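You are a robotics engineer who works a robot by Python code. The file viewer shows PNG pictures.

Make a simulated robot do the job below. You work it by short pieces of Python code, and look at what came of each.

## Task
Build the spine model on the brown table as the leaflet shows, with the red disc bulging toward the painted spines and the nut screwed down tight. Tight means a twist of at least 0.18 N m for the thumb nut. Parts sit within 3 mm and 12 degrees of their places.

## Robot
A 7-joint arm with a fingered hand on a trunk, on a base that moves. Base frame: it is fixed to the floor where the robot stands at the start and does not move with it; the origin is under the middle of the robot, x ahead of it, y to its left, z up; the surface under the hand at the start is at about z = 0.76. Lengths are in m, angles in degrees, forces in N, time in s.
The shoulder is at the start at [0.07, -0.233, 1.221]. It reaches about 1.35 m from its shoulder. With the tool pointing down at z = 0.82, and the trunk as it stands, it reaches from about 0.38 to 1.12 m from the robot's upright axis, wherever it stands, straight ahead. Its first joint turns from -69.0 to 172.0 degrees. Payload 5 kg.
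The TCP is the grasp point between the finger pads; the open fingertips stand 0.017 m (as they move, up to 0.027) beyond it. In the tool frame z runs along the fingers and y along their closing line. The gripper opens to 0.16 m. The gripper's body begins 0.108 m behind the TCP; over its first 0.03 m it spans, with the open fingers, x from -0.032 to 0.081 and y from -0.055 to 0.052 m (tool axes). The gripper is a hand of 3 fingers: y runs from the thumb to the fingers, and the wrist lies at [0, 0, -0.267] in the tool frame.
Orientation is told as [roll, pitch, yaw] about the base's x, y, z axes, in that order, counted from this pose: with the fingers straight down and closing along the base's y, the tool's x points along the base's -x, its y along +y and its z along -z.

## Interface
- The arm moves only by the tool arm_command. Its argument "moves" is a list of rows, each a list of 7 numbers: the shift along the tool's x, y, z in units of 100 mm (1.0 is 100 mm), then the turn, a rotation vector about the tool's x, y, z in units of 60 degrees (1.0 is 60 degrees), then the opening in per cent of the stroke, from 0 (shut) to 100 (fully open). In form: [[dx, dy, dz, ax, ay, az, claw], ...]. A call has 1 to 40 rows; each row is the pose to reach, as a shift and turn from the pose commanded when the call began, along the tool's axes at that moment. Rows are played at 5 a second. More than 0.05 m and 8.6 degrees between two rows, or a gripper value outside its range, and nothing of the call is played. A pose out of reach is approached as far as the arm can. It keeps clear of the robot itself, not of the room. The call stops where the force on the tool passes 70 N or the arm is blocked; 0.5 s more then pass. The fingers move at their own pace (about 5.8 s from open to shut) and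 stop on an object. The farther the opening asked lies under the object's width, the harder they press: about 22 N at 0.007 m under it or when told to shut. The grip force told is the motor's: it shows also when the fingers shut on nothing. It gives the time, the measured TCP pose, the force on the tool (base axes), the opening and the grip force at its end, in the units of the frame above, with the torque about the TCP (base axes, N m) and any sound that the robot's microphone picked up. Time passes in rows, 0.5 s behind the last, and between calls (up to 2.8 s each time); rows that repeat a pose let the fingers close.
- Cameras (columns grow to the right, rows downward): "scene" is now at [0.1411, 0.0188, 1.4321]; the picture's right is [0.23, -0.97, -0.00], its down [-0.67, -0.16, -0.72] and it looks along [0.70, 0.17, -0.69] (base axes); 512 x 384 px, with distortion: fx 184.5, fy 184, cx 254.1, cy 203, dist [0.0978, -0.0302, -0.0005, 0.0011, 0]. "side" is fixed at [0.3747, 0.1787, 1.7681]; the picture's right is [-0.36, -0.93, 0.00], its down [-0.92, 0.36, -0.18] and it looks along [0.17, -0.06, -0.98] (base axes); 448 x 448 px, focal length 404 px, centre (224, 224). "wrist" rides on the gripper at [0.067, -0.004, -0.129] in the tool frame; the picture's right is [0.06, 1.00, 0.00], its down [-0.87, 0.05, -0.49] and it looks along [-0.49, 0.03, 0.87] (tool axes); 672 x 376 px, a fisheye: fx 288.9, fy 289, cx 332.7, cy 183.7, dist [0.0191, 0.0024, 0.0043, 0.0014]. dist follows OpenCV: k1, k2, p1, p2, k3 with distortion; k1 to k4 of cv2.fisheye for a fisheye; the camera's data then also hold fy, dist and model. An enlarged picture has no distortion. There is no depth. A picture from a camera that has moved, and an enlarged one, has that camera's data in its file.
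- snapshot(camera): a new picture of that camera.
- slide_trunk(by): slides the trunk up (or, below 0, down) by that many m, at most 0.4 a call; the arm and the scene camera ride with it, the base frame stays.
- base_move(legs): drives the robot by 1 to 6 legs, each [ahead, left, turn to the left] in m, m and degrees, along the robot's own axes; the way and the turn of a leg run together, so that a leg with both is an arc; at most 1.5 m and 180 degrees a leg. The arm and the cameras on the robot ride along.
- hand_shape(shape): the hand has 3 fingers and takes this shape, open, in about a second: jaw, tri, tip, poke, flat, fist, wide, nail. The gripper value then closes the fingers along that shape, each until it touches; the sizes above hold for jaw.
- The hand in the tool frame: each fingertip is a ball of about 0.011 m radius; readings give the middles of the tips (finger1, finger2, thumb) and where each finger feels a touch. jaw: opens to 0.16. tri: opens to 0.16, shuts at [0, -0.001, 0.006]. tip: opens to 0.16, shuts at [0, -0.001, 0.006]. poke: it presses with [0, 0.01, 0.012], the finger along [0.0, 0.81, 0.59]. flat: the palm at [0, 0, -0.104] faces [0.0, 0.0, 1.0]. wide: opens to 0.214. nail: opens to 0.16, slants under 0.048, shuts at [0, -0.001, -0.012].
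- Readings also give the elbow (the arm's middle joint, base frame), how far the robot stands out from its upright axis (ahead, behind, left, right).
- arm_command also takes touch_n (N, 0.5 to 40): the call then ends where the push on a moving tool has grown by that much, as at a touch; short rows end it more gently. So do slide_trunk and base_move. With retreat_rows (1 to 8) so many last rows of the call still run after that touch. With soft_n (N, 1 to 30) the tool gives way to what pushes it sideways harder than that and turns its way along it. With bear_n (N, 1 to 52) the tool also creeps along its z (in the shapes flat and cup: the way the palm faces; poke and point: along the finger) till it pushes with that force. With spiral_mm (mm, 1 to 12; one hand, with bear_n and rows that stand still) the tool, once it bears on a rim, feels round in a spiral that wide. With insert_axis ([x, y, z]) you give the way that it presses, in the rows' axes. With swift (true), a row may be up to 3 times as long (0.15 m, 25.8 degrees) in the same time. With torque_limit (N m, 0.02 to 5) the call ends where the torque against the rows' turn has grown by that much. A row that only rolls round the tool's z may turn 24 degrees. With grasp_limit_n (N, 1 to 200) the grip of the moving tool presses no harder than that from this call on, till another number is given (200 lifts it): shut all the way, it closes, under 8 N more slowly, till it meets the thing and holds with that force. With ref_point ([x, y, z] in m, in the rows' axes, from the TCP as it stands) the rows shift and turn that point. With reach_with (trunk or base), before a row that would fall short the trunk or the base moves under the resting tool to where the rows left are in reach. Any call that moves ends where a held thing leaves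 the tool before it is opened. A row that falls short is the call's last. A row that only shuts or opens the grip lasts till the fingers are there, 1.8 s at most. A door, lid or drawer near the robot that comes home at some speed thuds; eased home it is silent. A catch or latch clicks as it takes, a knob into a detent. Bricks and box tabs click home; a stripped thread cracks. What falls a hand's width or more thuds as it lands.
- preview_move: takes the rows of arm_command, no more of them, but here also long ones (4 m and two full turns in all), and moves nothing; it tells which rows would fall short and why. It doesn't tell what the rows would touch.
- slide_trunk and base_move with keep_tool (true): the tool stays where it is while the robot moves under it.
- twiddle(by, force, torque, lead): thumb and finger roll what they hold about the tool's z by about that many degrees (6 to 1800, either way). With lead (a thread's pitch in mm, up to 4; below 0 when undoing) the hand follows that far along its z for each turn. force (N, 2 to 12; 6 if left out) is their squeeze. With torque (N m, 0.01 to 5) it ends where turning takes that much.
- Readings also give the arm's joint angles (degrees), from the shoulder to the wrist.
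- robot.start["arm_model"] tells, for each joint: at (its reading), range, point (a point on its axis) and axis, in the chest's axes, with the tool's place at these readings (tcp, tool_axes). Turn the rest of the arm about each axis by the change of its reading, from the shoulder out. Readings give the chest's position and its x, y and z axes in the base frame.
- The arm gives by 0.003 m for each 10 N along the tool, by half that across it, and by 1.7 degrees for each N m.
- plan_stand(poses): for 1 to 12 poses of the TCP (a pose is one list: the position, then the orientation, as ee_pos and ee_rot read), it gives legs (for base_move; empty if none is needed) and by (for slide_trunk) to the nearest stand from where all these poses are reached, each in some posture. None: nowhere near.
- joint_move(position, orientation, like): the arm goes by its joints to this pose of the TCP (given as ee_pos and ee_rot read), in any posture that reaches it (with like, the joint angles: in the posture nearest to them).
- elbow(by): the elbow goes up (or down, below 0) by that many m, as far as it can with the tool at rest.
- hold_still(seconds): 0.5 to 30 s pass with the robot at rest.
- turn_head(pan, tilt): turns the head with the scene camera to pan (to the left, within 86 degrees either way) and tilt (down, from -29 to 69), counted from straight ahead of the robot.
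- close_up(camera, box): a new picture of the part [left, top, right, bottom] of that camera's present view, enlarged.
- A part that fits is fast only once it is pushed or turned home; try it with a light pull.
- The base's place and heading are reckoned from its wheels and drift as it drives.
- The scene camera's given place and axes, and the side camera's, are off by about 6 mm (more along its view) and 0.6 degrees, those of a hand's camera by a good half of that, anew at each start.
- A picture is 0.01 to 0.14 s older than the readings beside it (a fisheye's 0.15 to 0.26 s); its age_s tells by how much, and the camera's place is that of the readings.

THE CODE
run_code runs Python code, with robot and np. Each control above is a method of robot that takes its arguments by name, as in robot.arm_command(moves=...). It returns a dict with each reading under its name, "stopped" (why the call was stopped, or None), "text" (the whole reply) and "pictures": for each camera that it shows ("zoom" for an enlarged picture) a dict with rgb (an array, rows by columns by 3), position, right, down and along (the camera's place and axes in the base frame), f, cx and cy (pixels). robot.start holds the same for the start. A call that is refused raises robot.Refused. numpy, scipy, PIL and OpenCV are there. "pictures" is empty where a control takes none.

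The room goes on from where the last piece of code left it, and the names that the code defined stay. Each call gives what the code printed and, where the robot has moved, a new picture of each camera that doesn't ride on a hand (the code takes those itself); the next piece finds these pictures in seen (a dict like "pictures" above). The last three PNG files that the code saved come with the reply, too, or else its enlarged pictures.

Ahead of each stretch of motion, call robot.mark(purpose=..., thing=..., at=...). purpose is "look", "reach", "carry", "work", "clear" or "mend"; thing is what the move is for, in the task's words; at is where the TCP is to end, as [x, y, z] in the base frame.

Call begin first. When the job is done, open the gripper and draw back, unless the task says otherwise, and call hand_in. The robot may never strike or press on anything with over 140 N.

Request:
begin()

```text
The code runs in /workdir/runs/start0.
time: 0.0
ee_pos: [0.6614, 0.21, 1.1037]
ee_rot: [0.0, 0.2, 0.0]
wrist_force: [-0.2, -0.2, 0.3]
ft_torque: [0.0, -0.04, -0.05]
width: 0.1601
grip_force: 0.1
shape: jaw
fingertips: [[0.0146, 0.0902, 0.0068], [-0.0146, 0.0899, 0.0079], [-0.0004, -0.092, 0.0046]]
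joint angles: [117.9, 1.8, -95.6, 93.2, -83.7, 27.4, 91.6]
elbow: [0.5693, -0.2146, 1.4815]
trunk travel left (down, up): [-0.611, 0.329]
robot x, y, heading: [-0.0002, 0.0009, -0.1]
stands out: [0.713, 0.28, 0.312, 0.31]
chest position: [0.0055, -0.0013, 1.2209]
chest axes: [[1.0, 0.0, -0.0047], [0.0, 1.0, 0.001], [0.0047, -0.001, 1.0]]
head pan, tilt: [13.5, 43.4]
at 0 s; pictures: scene, side
```

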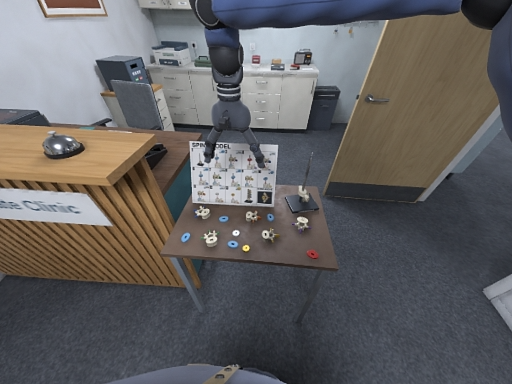

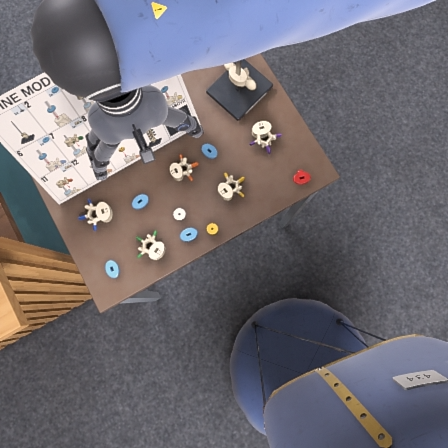

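```python
from PIL import Image
import cv2, os
print(robot.start.keys())
print(robot.start['arm_model'])
def save(p,name):
    Image.fromarray(p['rgb']).save(name)
r=robot.close_up(camera='scene',box=[185,135,285,215]); z=r['pictures']['zoom']; save(z,'a.png'); print({k:v for k,v in z.items() if k!='rgb'}, z['rgb'].shape)
r=robot.close_up(camera='scene',box=[160,140,345,275]); z=r['pictures']['zoom']; save(z,'b.png')
r=robot.snapshot(camera='wrist'); z=r['pictures']['wrist']; save(z,'c.png');print({k:v for k,v in z.items() if k!='rgb'}, z['rgb'].shape)
```

```text
dict_keys(['stopped', 'text', 'time', 'ee_pos', 'ee_rot', 'wrist_force', 'ft_torque', 'width', 'grip_force', 'shape', 'fingertips', 'joint angles', 'elbow', 'trunk travel left (down, up)', 'robot x, y, heading', 'stands out', 'chest position', 'chest axes', 'head pan, tilt', 'pictures', 'arm_model'])
{'at': [117.91, 1.76, -95.58, 93.25, -83.7, 27.38, 91.64], 'range': [[-66.0, 170.0], [-23.0, 147.0], [-147.0, 147.0], [2.0, 144.0], [-84.0, 84.0], [-115.0, 115.0], [-172.0, 172.0]], 'point': [[0.0643, -0.144, 0.001], [0.0643, -0.2319, 0.0011], [0.2128, -0.237, 0.0806], [0.5619, -0.2114, 0.2634], [0.6049, 0.2116, 0.2391], [0.6489, 0.2127, 0.1558], [0.6493, 0.2126, 0.1008]], 'axis': [[0.0, -1.0, 0.001], [0.4722, -0.0009, -0.8815], [0.8811, -0.0302, 0.472], [-0.4673, 0.098, 0.8786], [0.8838, 0.0262, 0.4671], [-0.0286, 0.9996, -0.0019], [0.0082, -0.0016, -1.0]], 'slides': [False, False, False, False, False, False, False], 'tcp': [0.651, 0.2122, -0.1109], 'tool_axes': [[-1.0, 0.0, -0.0082], [0.0, 1.0, -0.0016], [0.0082, -0.0016, -1.0]]}
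{'position': array([0.1411, 0.0188, 1.4321]), 'right': array([ 0.2342, -0.9722, -0.0021]), 'down': array([-0.6714, -0.1602, -0.7235]), 'along': array([ 0.7031,  0.1709, -0.6903]), 'f': 893.8, 'cx': 346.8, 'cy': 325.7, 'age_s': 0.025} (384, 512, 3)
{'position': array([0.5944, 0.2063, 1.233 ]), 'right': array([-6.35e-02,  9.98e-01, -4.00e-04]), 'down': array([0.8692, 0.0554, 0.4913]), 'along': array([ 0.4905,  0.0309, -0.871 ]), 'f': 288.9, 'cx': 332.7, 'cy': 183.7, 'fy': 289.0, 'dist': array([0.0191, 0.0024, 0.0043, 0.0014]), 'model': 'fisheye', 'age_s': 0.236} (376, 672, 3)
at 0 s; pictures: a.png, b.png, c.png
```

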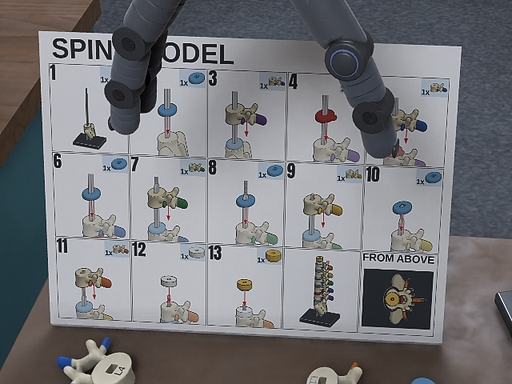

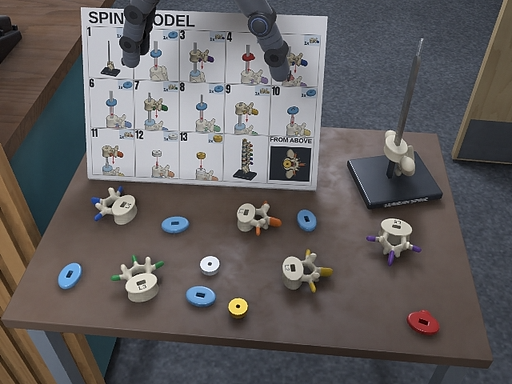

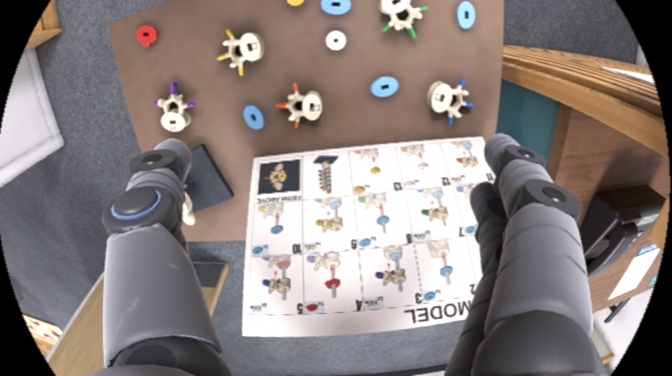

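```python
def zoom(cam,box,name=None,scale=2):
    r=robot.close_up(camera=cam,box=[int(b) for b in box]); z=r['pictures']['zoom']
    if name:
        im=Image.fromarray(z['rgb']); im=im.resize((im.width*scale,im.height*scale),Image.LANCZOS); im.save(name)
    return z
z=zoom('scene',[188,142,240,181],'a.png')
z=zoom('scene',[230,142,282,181],'b.png')
z=zoom('scene',[230,172,282,211],'c.png')
```

```text
at 0 s; pictures: a.png, b.png, c.png
```

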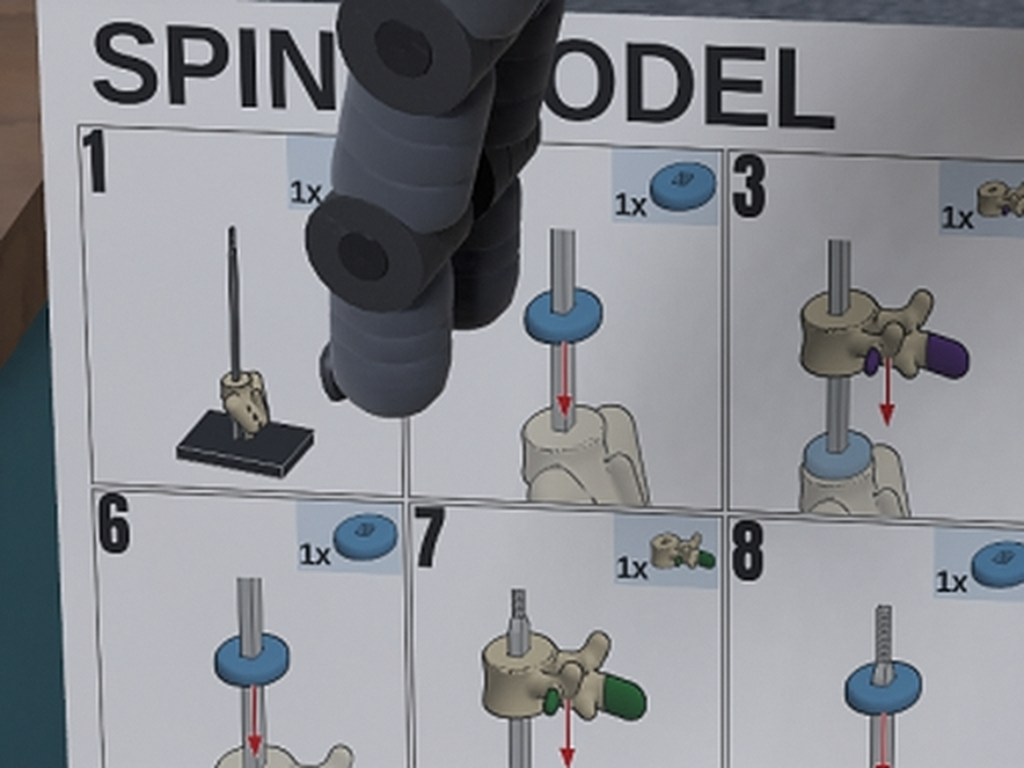

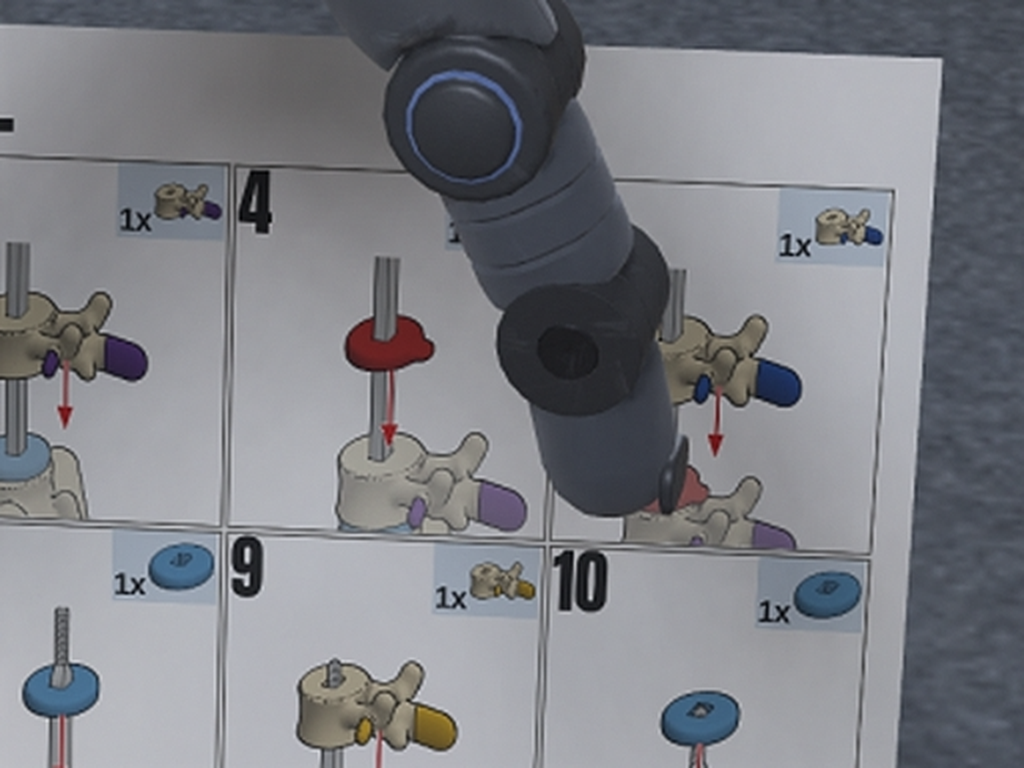

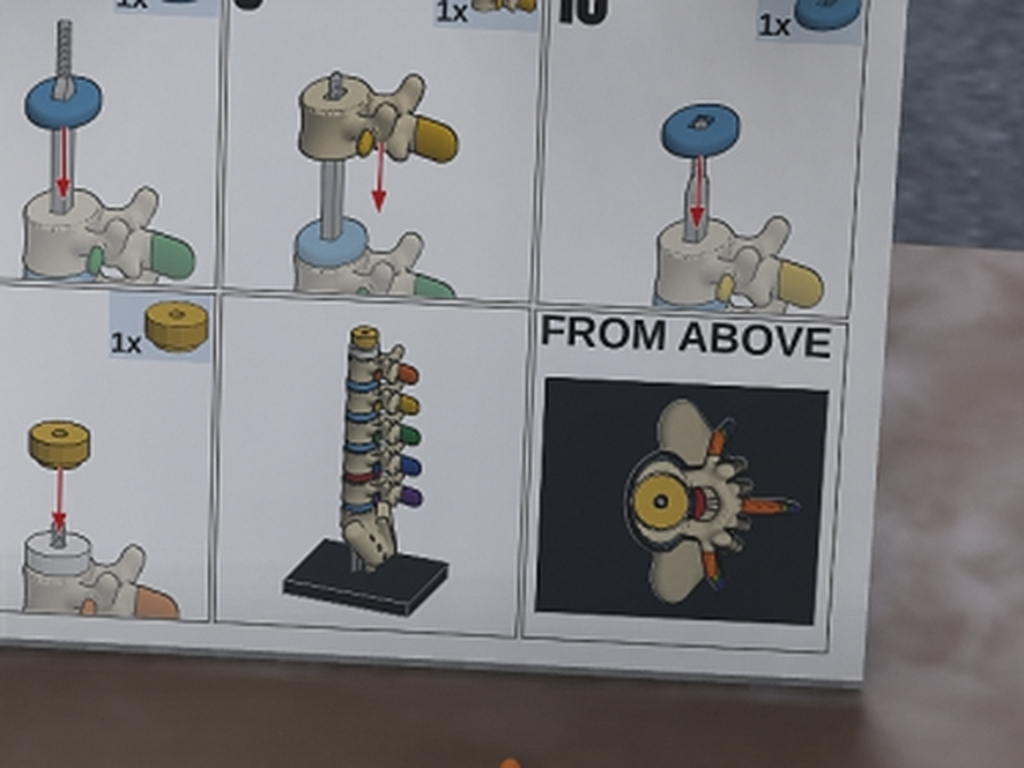

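```python
z=zoom('scene',[188,172,240,211],'a.png')
z=zoom('scene',[260,145,350,215],'b.png')
z=zoom('side',[200,50,280,130],'c.png')
```

```text
at 0 s; pictures: a.png, b.png, c.png
```

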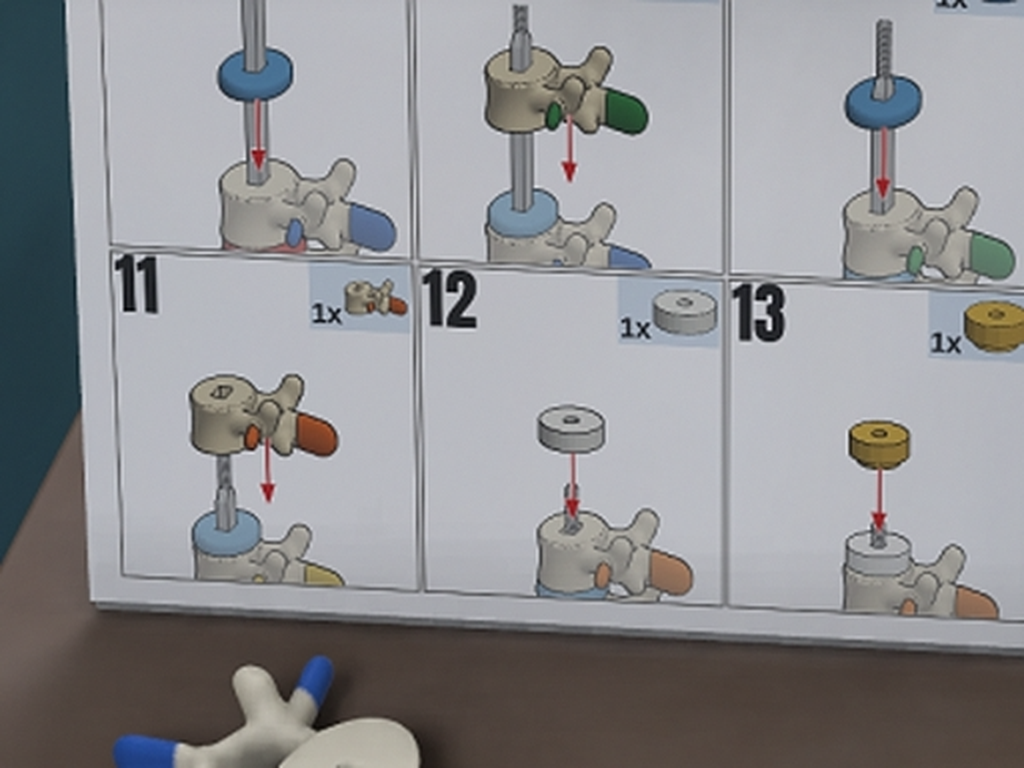

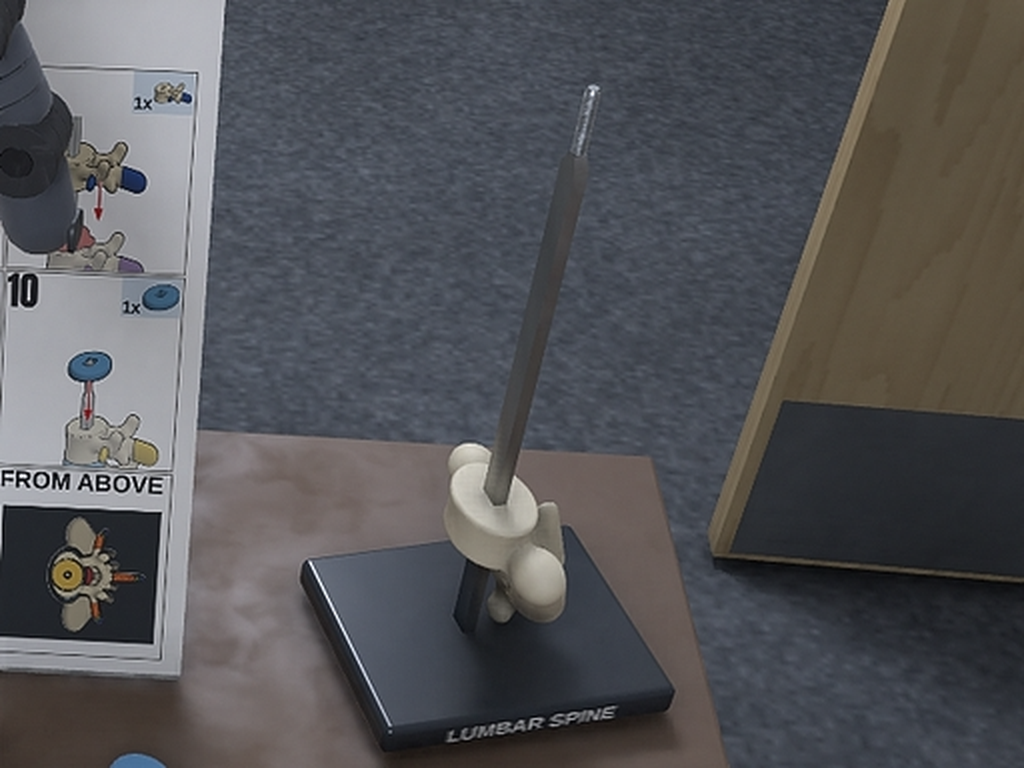

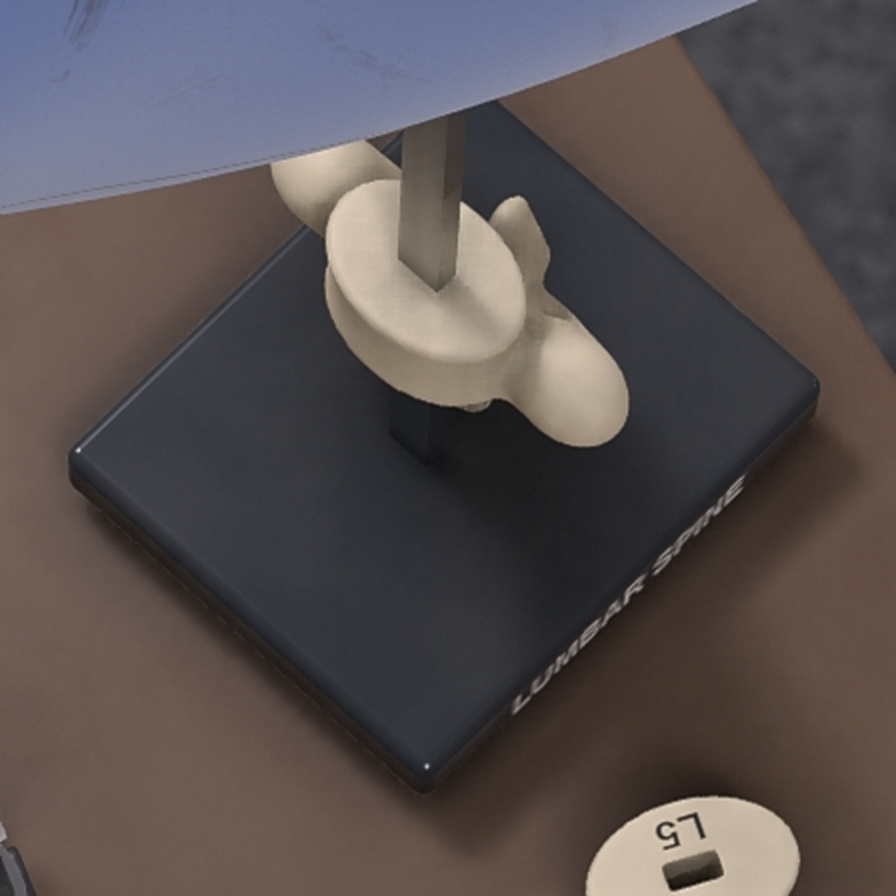

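```python
items={'purple':(264,134),'red':(302,177),'yellow':(231,186),'orange':(182,167),'d1':(209,151),'d2':(140,201),'d3':(189,234),'d4':(112,269),'washer':(179,214),'nut':(212,229),'green':(151,247),'blue':(97,213)}
Z={}
ims=[]
for k,(u,v) in items.items():
    Z[k]=zoom('side',[u-24,v-24,u+24,v+24]); ims.append(Z[k]['rgb'])
print({k:v for k,v in Z['red'].items() if k!='rgb'},Z['red']['rgb'].shape)
Image.fromarray(np.vstack([np.hstack(ims[0:3]),np.hstack(ims[3:6])])).save('a.png')
Image.fromarray(np.vstack([np.hstack(ims[6:9]),np.hstack(ims[9:12])])).save('b.png')
```

```text
{'position': array([0.3747, 0.1787, 1.7681]), 'right': array([-0.3627, -0.9319,  0.    ]), 'down': array([-0.9171,  0.3569, -0.1776]), 'along': array([ 0.1655, -0.0644, -0.9841]), 'f': 3766.7, 'cx': -504.0, 'cy': 662.7, 'age_s': 0.05} (448, 448, 3)
at 0 s; pictures: a.png, b.png
```

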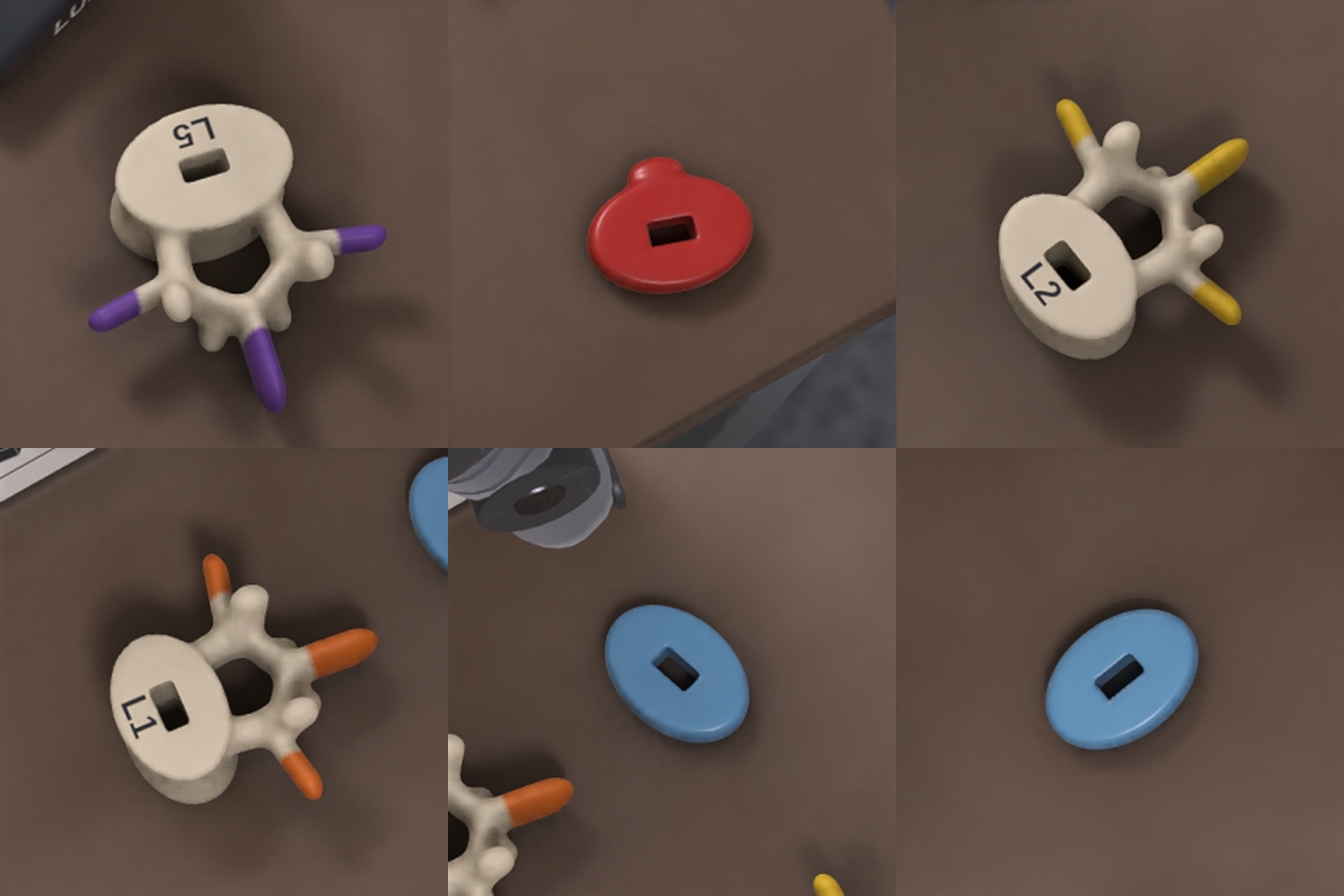

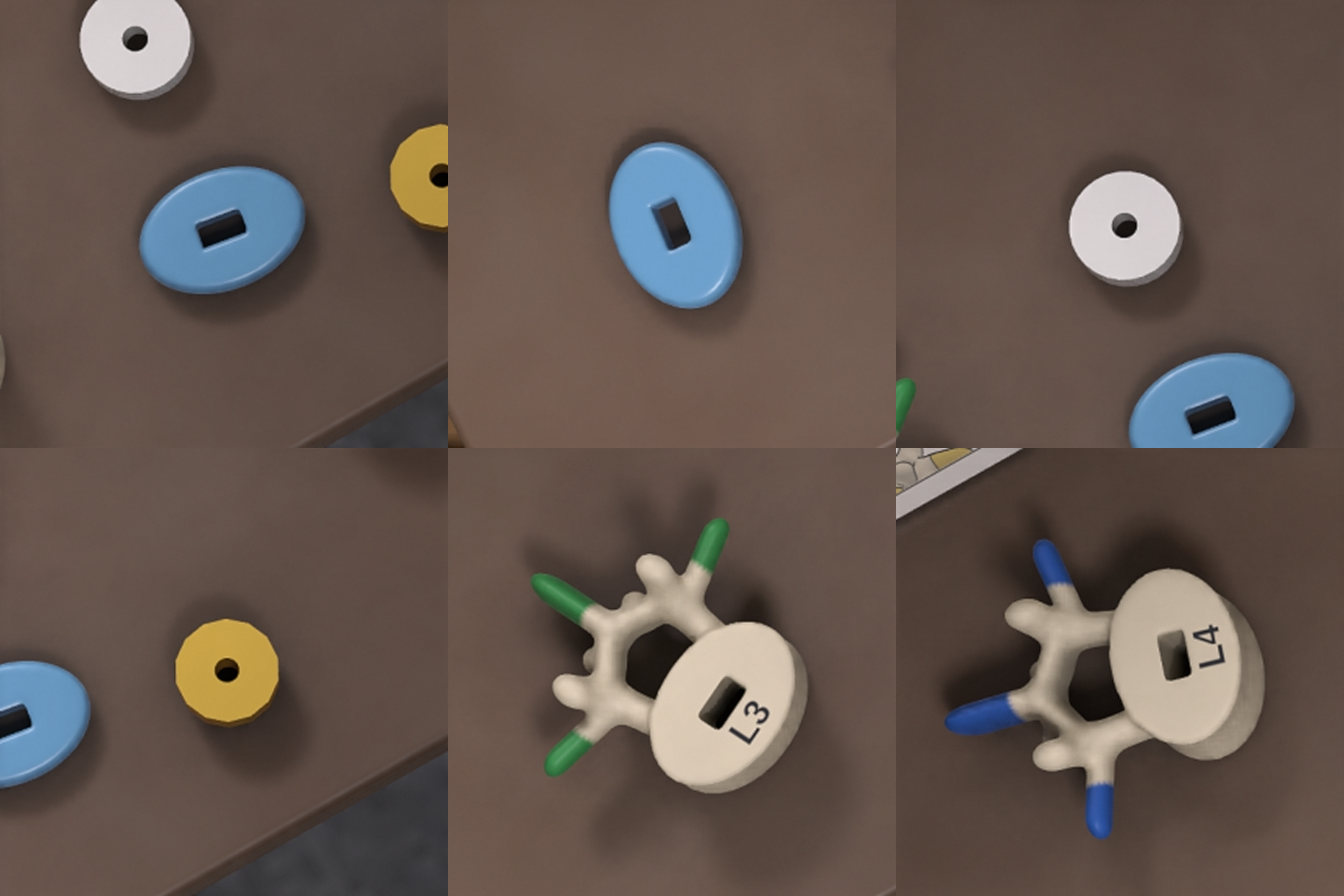

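```python
sitems={'purple':(301,224),'red':(312,254),'yellow':(270,235),'orange':(252,216),'d1':(270,217),'d2':(223,218),'d3':(233,244),'d4':(186,237),'washer':(236,233),'nut':(246,248),'green':(211,238),'blue':(203,212)}
S={}
ims=[]
for k,(u,v) in sitems.items():
    S[k]=zoom('scene',[u-16,v-12,u+16,v+12]); ims.append(S[k]['rgb'])
print({k:v for k,v in S['red'].items() if k!='rgb'},S['red']['rgb'].shape)
Image.fromarray(np.vstack([np.hstack(ims[0:3]),np.hstack(ims[3:6])])).save('a.png')
Image.fromarray(np.vstack([np.hstack(ims[6:9]),np.hstack(ims[9:12])])).save('b.png')
```

```text
{'position': array([0.1411, 0.0188, 1.4321]), 'right': array([ 0.2342, -0.9722, -0.0021]), 'down': array([-0.6714, -0.1602, -0.7235]), 'along': array([ 0.7031,  0.1709, -0.6903]), 'f': 2833.3, 'cx': -617.7, 'cy': -580.6, 'age_s': 0.025} (384, 512, 3)
at 0 s; pictures: a.png, b.png
```

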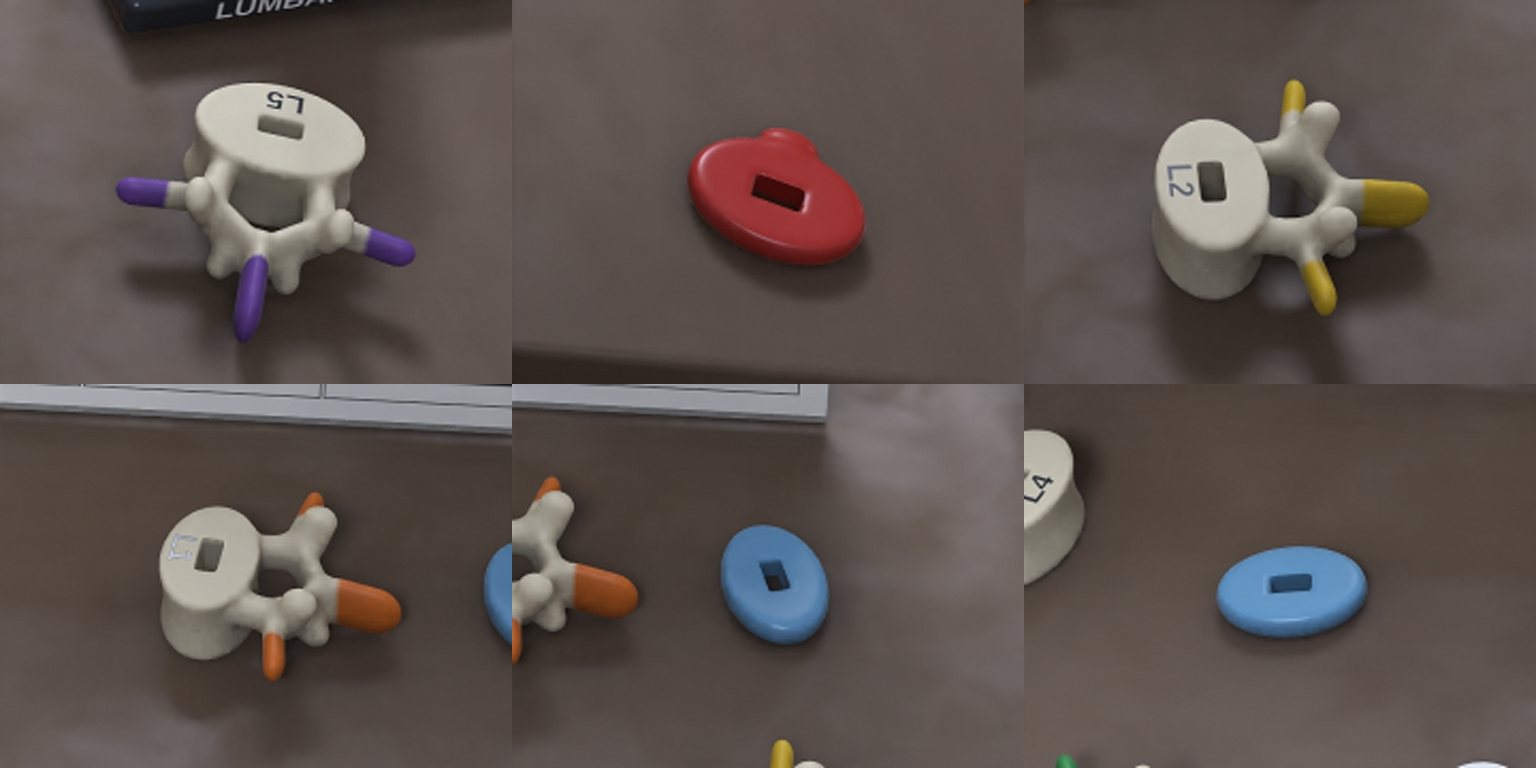

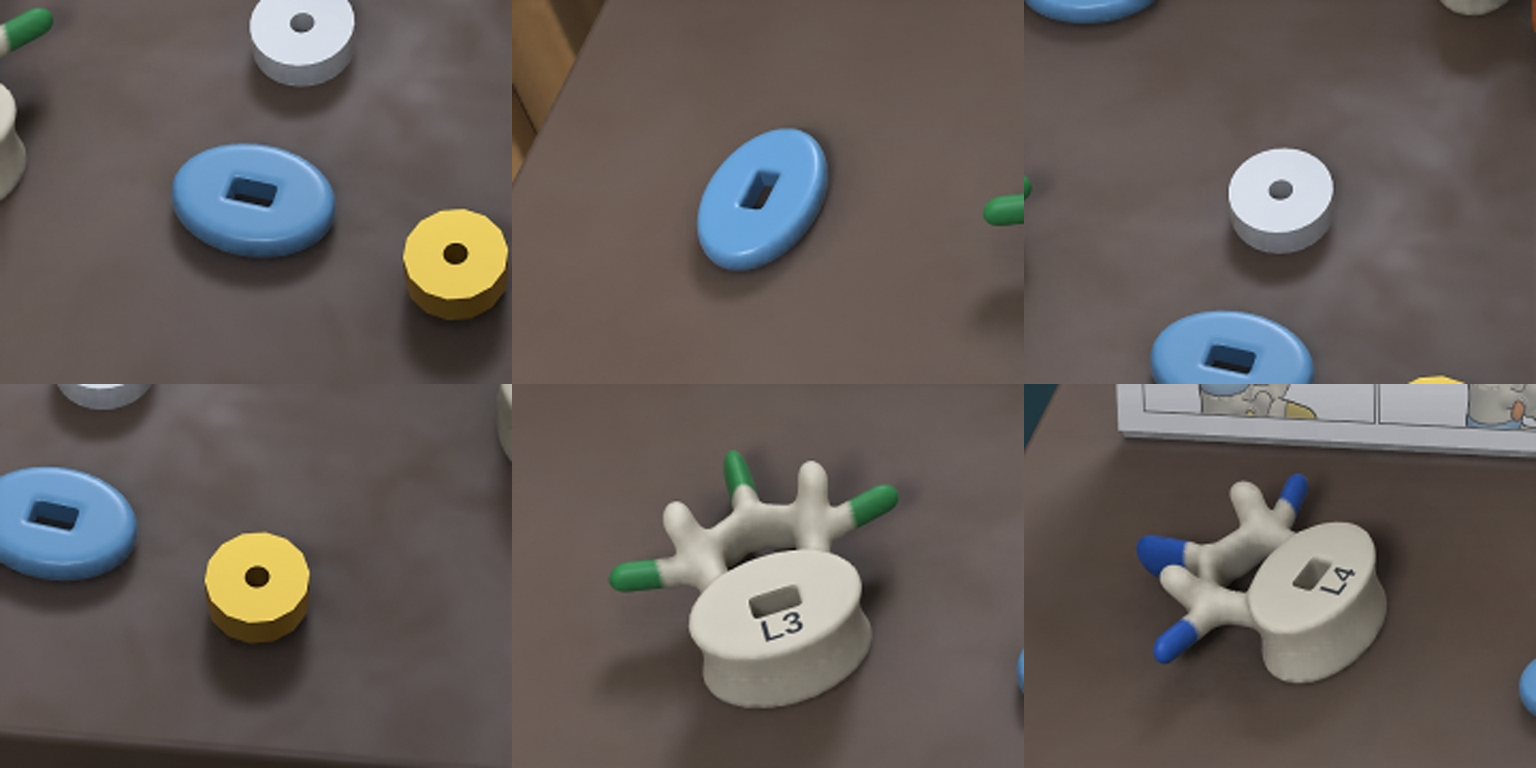

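```python
from scipy.spatial.transform import Rotation as Rot
from scipy.optimize import least_squares
np.set_printoptions(precision=4,suppress=True,linewidth=160)
def camR(p):
    M=np.array([p['right'],p['down'],p['along']]).T
    U,_,Vt=np.linalg.svd(M); return U@Vt
def camray(p,uv):
    u,v=uv
    if p.get('model')=='fisheye':
        K=np.array([[p['f'],0,p['cx']],[0,p['fy'],p['cy']],[0,0,1]])
        q=cv2.fisheye.undistortPoints(np.array([[[u,v]]],float),K,np.array(p['dist'],float))[0,0]
    elif 'dist' in p:
        K=np.array([[p['f'],0,p['cx']],[0,p['fy'],p['cy']],[0,0,1]])
        q=cv2.undistortPoints(np.array([[[u,v]]],float),K,np.array(p['dist'],float))[0,0]
    else: q=[(u-p['cx'])/p['f'],(v-p['cy'])/p['f']]
    d=np.array([q[0],q[1],1.]); return d/np.linalg.norm(d)
def ray(p,uv): return np.array(p['position'],float), camR(p)@camray(p,uv)
def tri(rays):
    A=np.zeros((3,3));b=np.zeros(3)
    for o,d in rays:
        M=np.eye(3)-np.outer(d,d);A+=M;b+=M@o
    x=np.linalg.solve(A,b)
    return x,[float(np.round(np.linalg.norm(np.cross(x-o,d))*1000,2)) for o,d in rays]
def onz(p,uv,z):
    o,d=ray(p,uv); return o+d*(z-o[2])/d[2]
def proj(p,X):
    X=np.atleast_2d(X); c=(X-np.array(p['position']))@camR(p)
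    if p.get('model')=='fisheye':
        K=np.array([[p['f'],0,p['cx']],[0,p['fy'],p['cy']],[0,0,1]])
        return cv2.fisheye.projectPoints(c[None].astype(float),np.zeros(3),np.zeros(3),K,np.array(p['dist'],float))[0][0]
    elif 'dist' in p:
        K=np.array([[p['f'],0,p['cx']],[0,p['fy'],p['cy']],[0,0,1]])
        return cv2.projectPoints(c.astype(float),np.zeros(3),np.zeros(3),K,np.array(p['dist'],float))[0][:,0]
    return np.c_[c[:,0]/c[:,2]*p['f']+p['cx'],c[:,1]/c[:,2]*p['f']+p['cy']]
hz={'purple':(204,165),'red':(671-448,231),'yellow':(1067-896,265.5),'orange':(169,705-448),'d1':(676-448,668-448),'d2':(1119-896,676-448),'d3':(221,229),'d4':(671-448,224),'washer':(1124-896,225),'nut':(226.5,670-448),'green':(722-448,703-448),'blue':(1174-896,655-448)}
hs={'purple':(281,127),'red':(779-512,192),'yellow':(1211.5-1024,181.5),'orange':(209.5,555-384),'d1':(774-512,575.5-384),'d2':(1290.5-1024,584-384),'d3':(251.5,192),'d4':(759.5-512,190.5),'washer':(1280.5-1024,189.5),'nut':(257,576.5-384),'green':(775-512,601-384),'blue':(1312-1024,574-384)}
for k in hz:
    print(k,*tri([ray(Z[k],hz[k]),ray(S[k],hs[k])]))
w0=robot.snapshot(camera='wrist')['pictures']['wrist']
witems={'purple':(174,113),'red':(146,36),'yellow':(246,48),'orange':(305,105),'d1':(254,117),'d2':(384,87),'d4':(466,18),'washer':(336,40),'blue':(445,98)}
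W={};ims=[]
for k,(u,v) in witems.items():
    W[k]=zoom('wrist',[u-32,v-18,u+32,v+18]); ims.append(W[k]['rgb'])
print({k:v for k,v in W['red'].items() if k!='rgb'},[i.shape for i in ims])
Image.fromarray(np.vstack([np.hstack(ims[0:2]),np.hstack(ims[2:4])])).save('a.png')
Image.fromarray(np.vstack([np.hstack(ims[4:6]),np.hstack(ims[6:8]),np.hstack([ims[8],ims[8]])])).save('b.png')
```

```text
purple [ 0.7372 -0.065   0.7921] [1.9, 1.9]
red [ 0.5811 -0.1136  0.7742] [1.77, 1.77]
yellow [0.6156 0.0828 0.7942] [1.86, 1.86]
orange [0.7078 0.1794 0.7959] [1.98, 1.98]
d1 [0.7334 0.0811 0.7773] [2.2, 2.2]
d2 [0.6699 0.2919 0.7808] [2.2, 2.2]
d3 [0.5468 0.207  0.7799] [2.11, 2.11]
d4 [0.534  0.4105 0.783 ] [2.48, 2.48]
washer [0.6033 0.2105 0.7813] [2.08, 2.08]
nut [0.5385 0.1474 0.784 ] [1.98, 1.98]
green [0.5356 0.2925 0.7985] [2.1, 2.1]
blue [0.6738 0.3825 0.8   ] [2.22, 2.22]
{'position': array([0.5944, 0.2063, 1.233 ]), 'right': array([-0.0635,  0.998 , -0.0004]), 'down': array([0.8692, 0.0554, 0.4913]), 'along': array([ 0.4905,  0.0309, -0.871 ]), 'f': 1552.2, 'cx': 1656.6, 'cy': 1375.8, 'age_s': 0.236} [(672, 672, 3), (672, 672, 3), (672, 672, 3), (672, 672, 3), (672, 672, 3), (672, 672, 3), (672, 672, 3), (672, 672, 3), (672, 672, 3)]
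at 0 s; pictures: a.png
```

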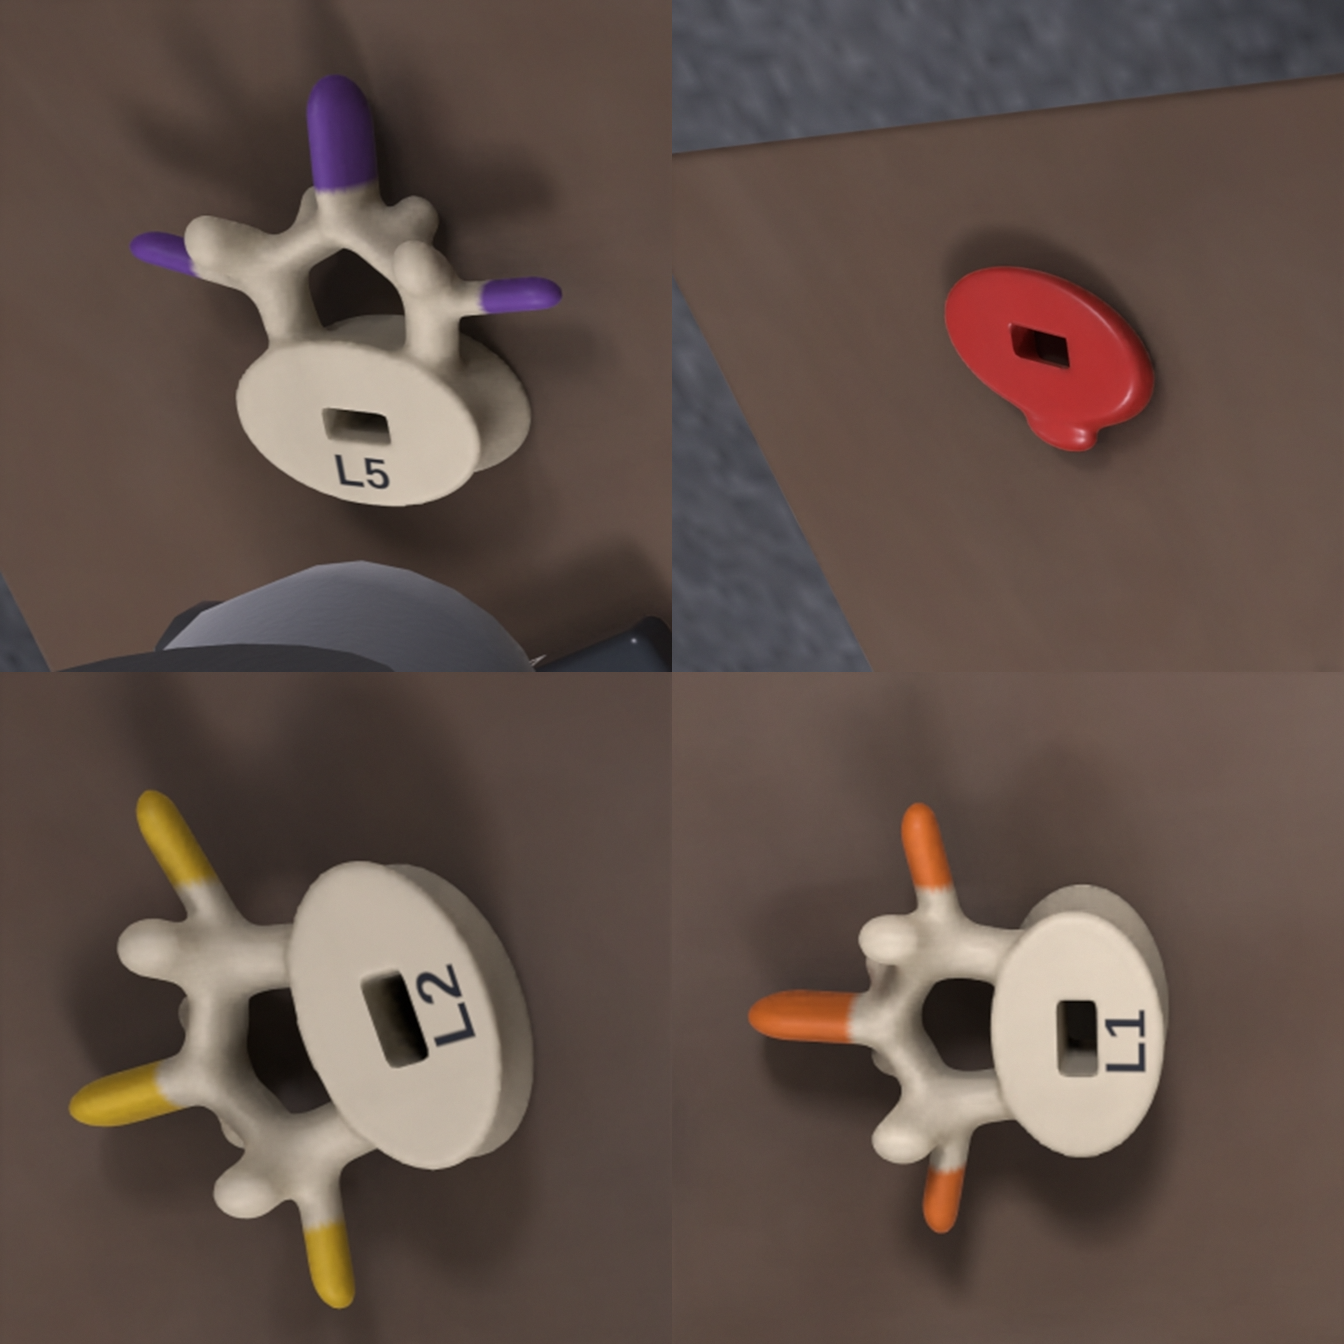

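View /workdir/runs/start0/b.png

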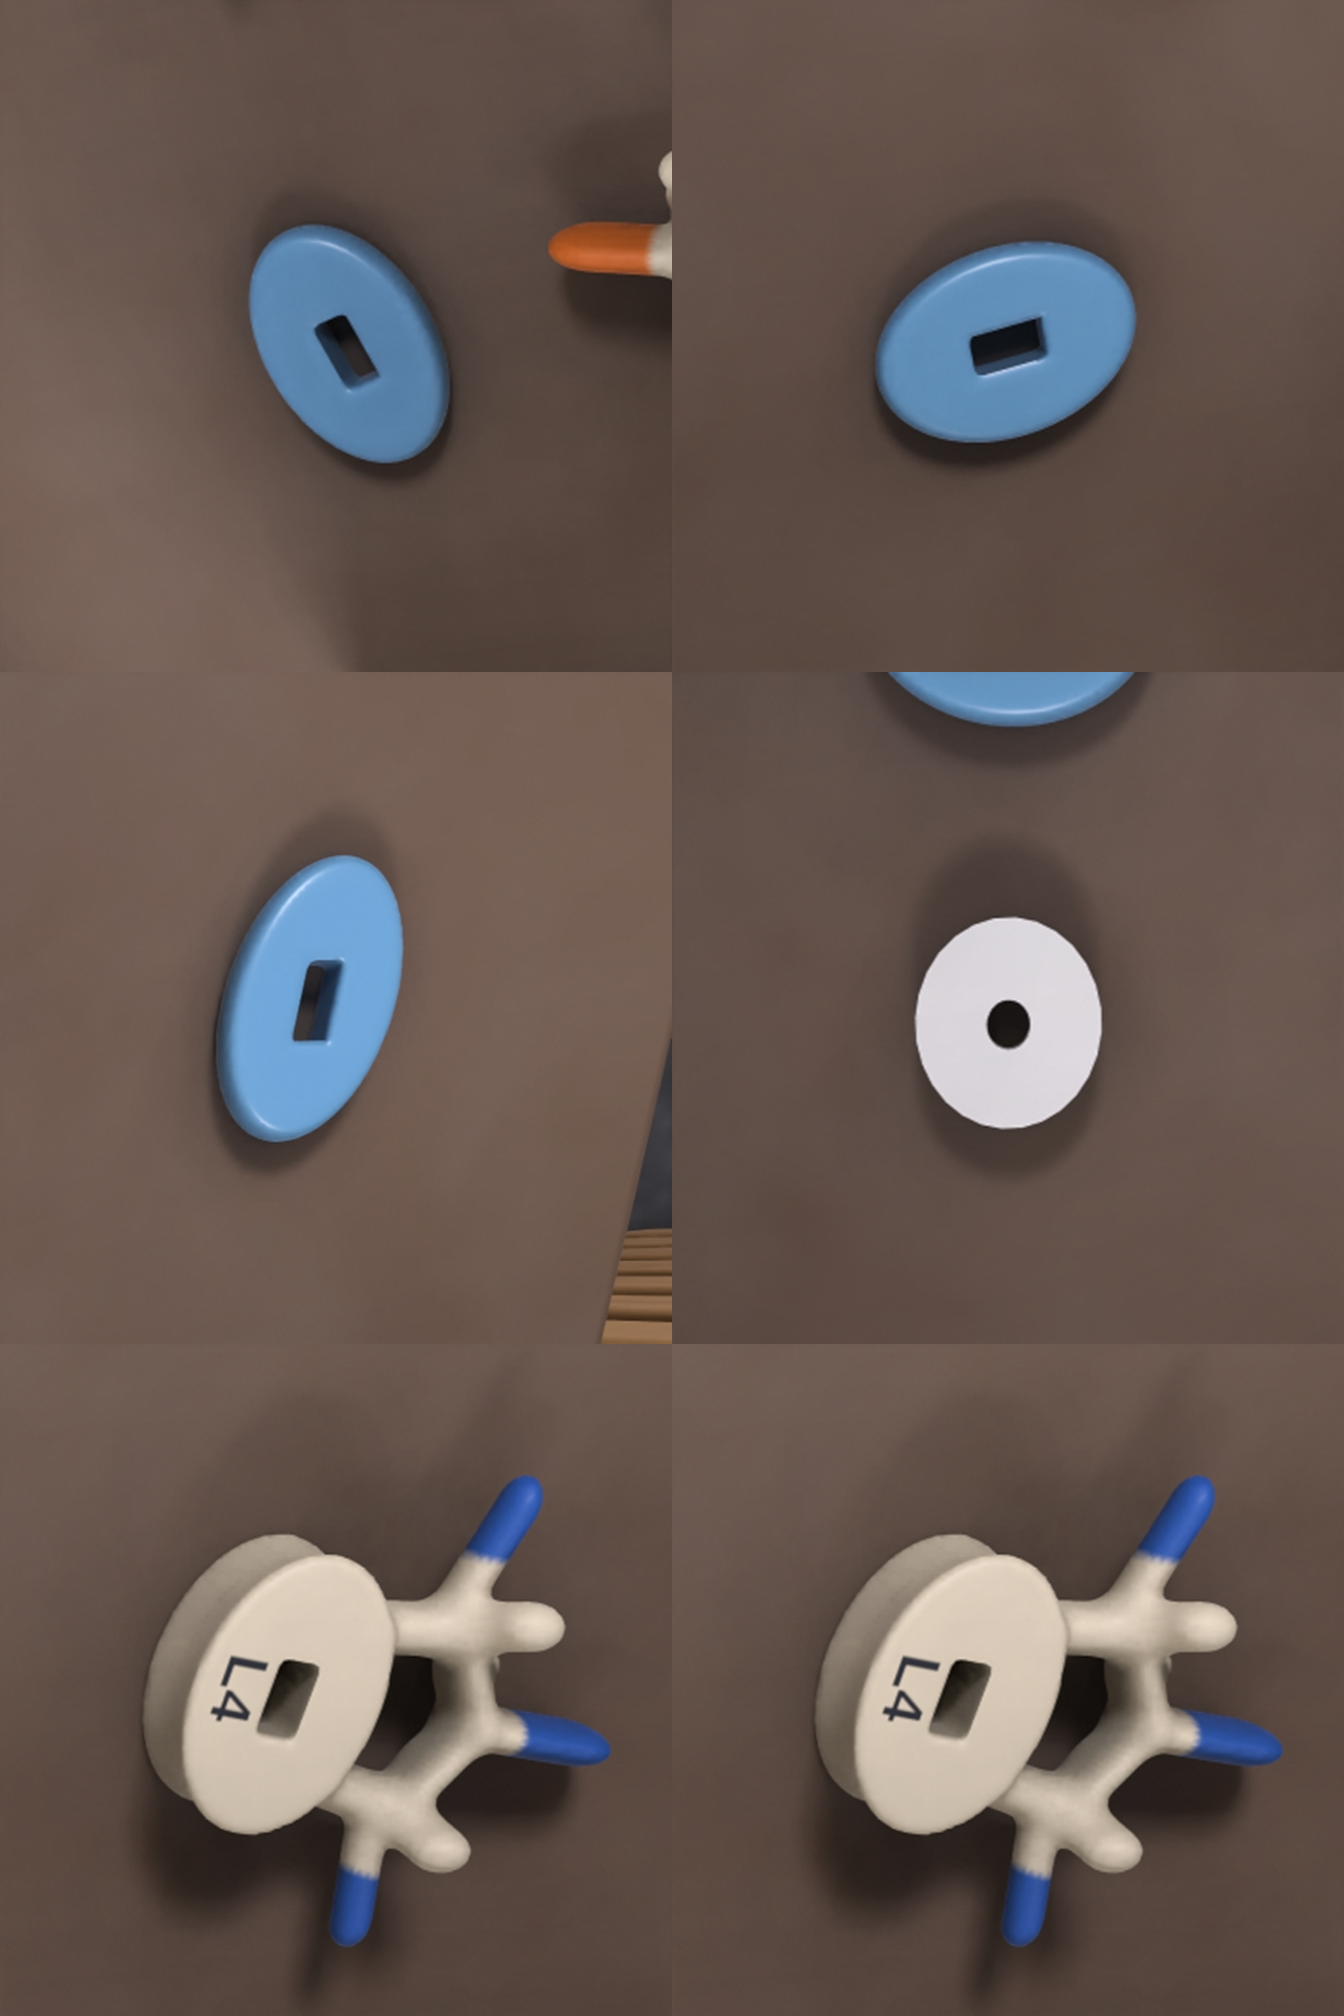

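```python
S['tip']=zoom('scene',[295,147,327,171],'a.png')
S['sac']=zoom('scene',[283,180,323,214],'c.png')
S['hand']=zoom('scene',[185,70,290,175],'d.png')
```

```text
at 0 s; pictures: a.png, c.png, d.png
```

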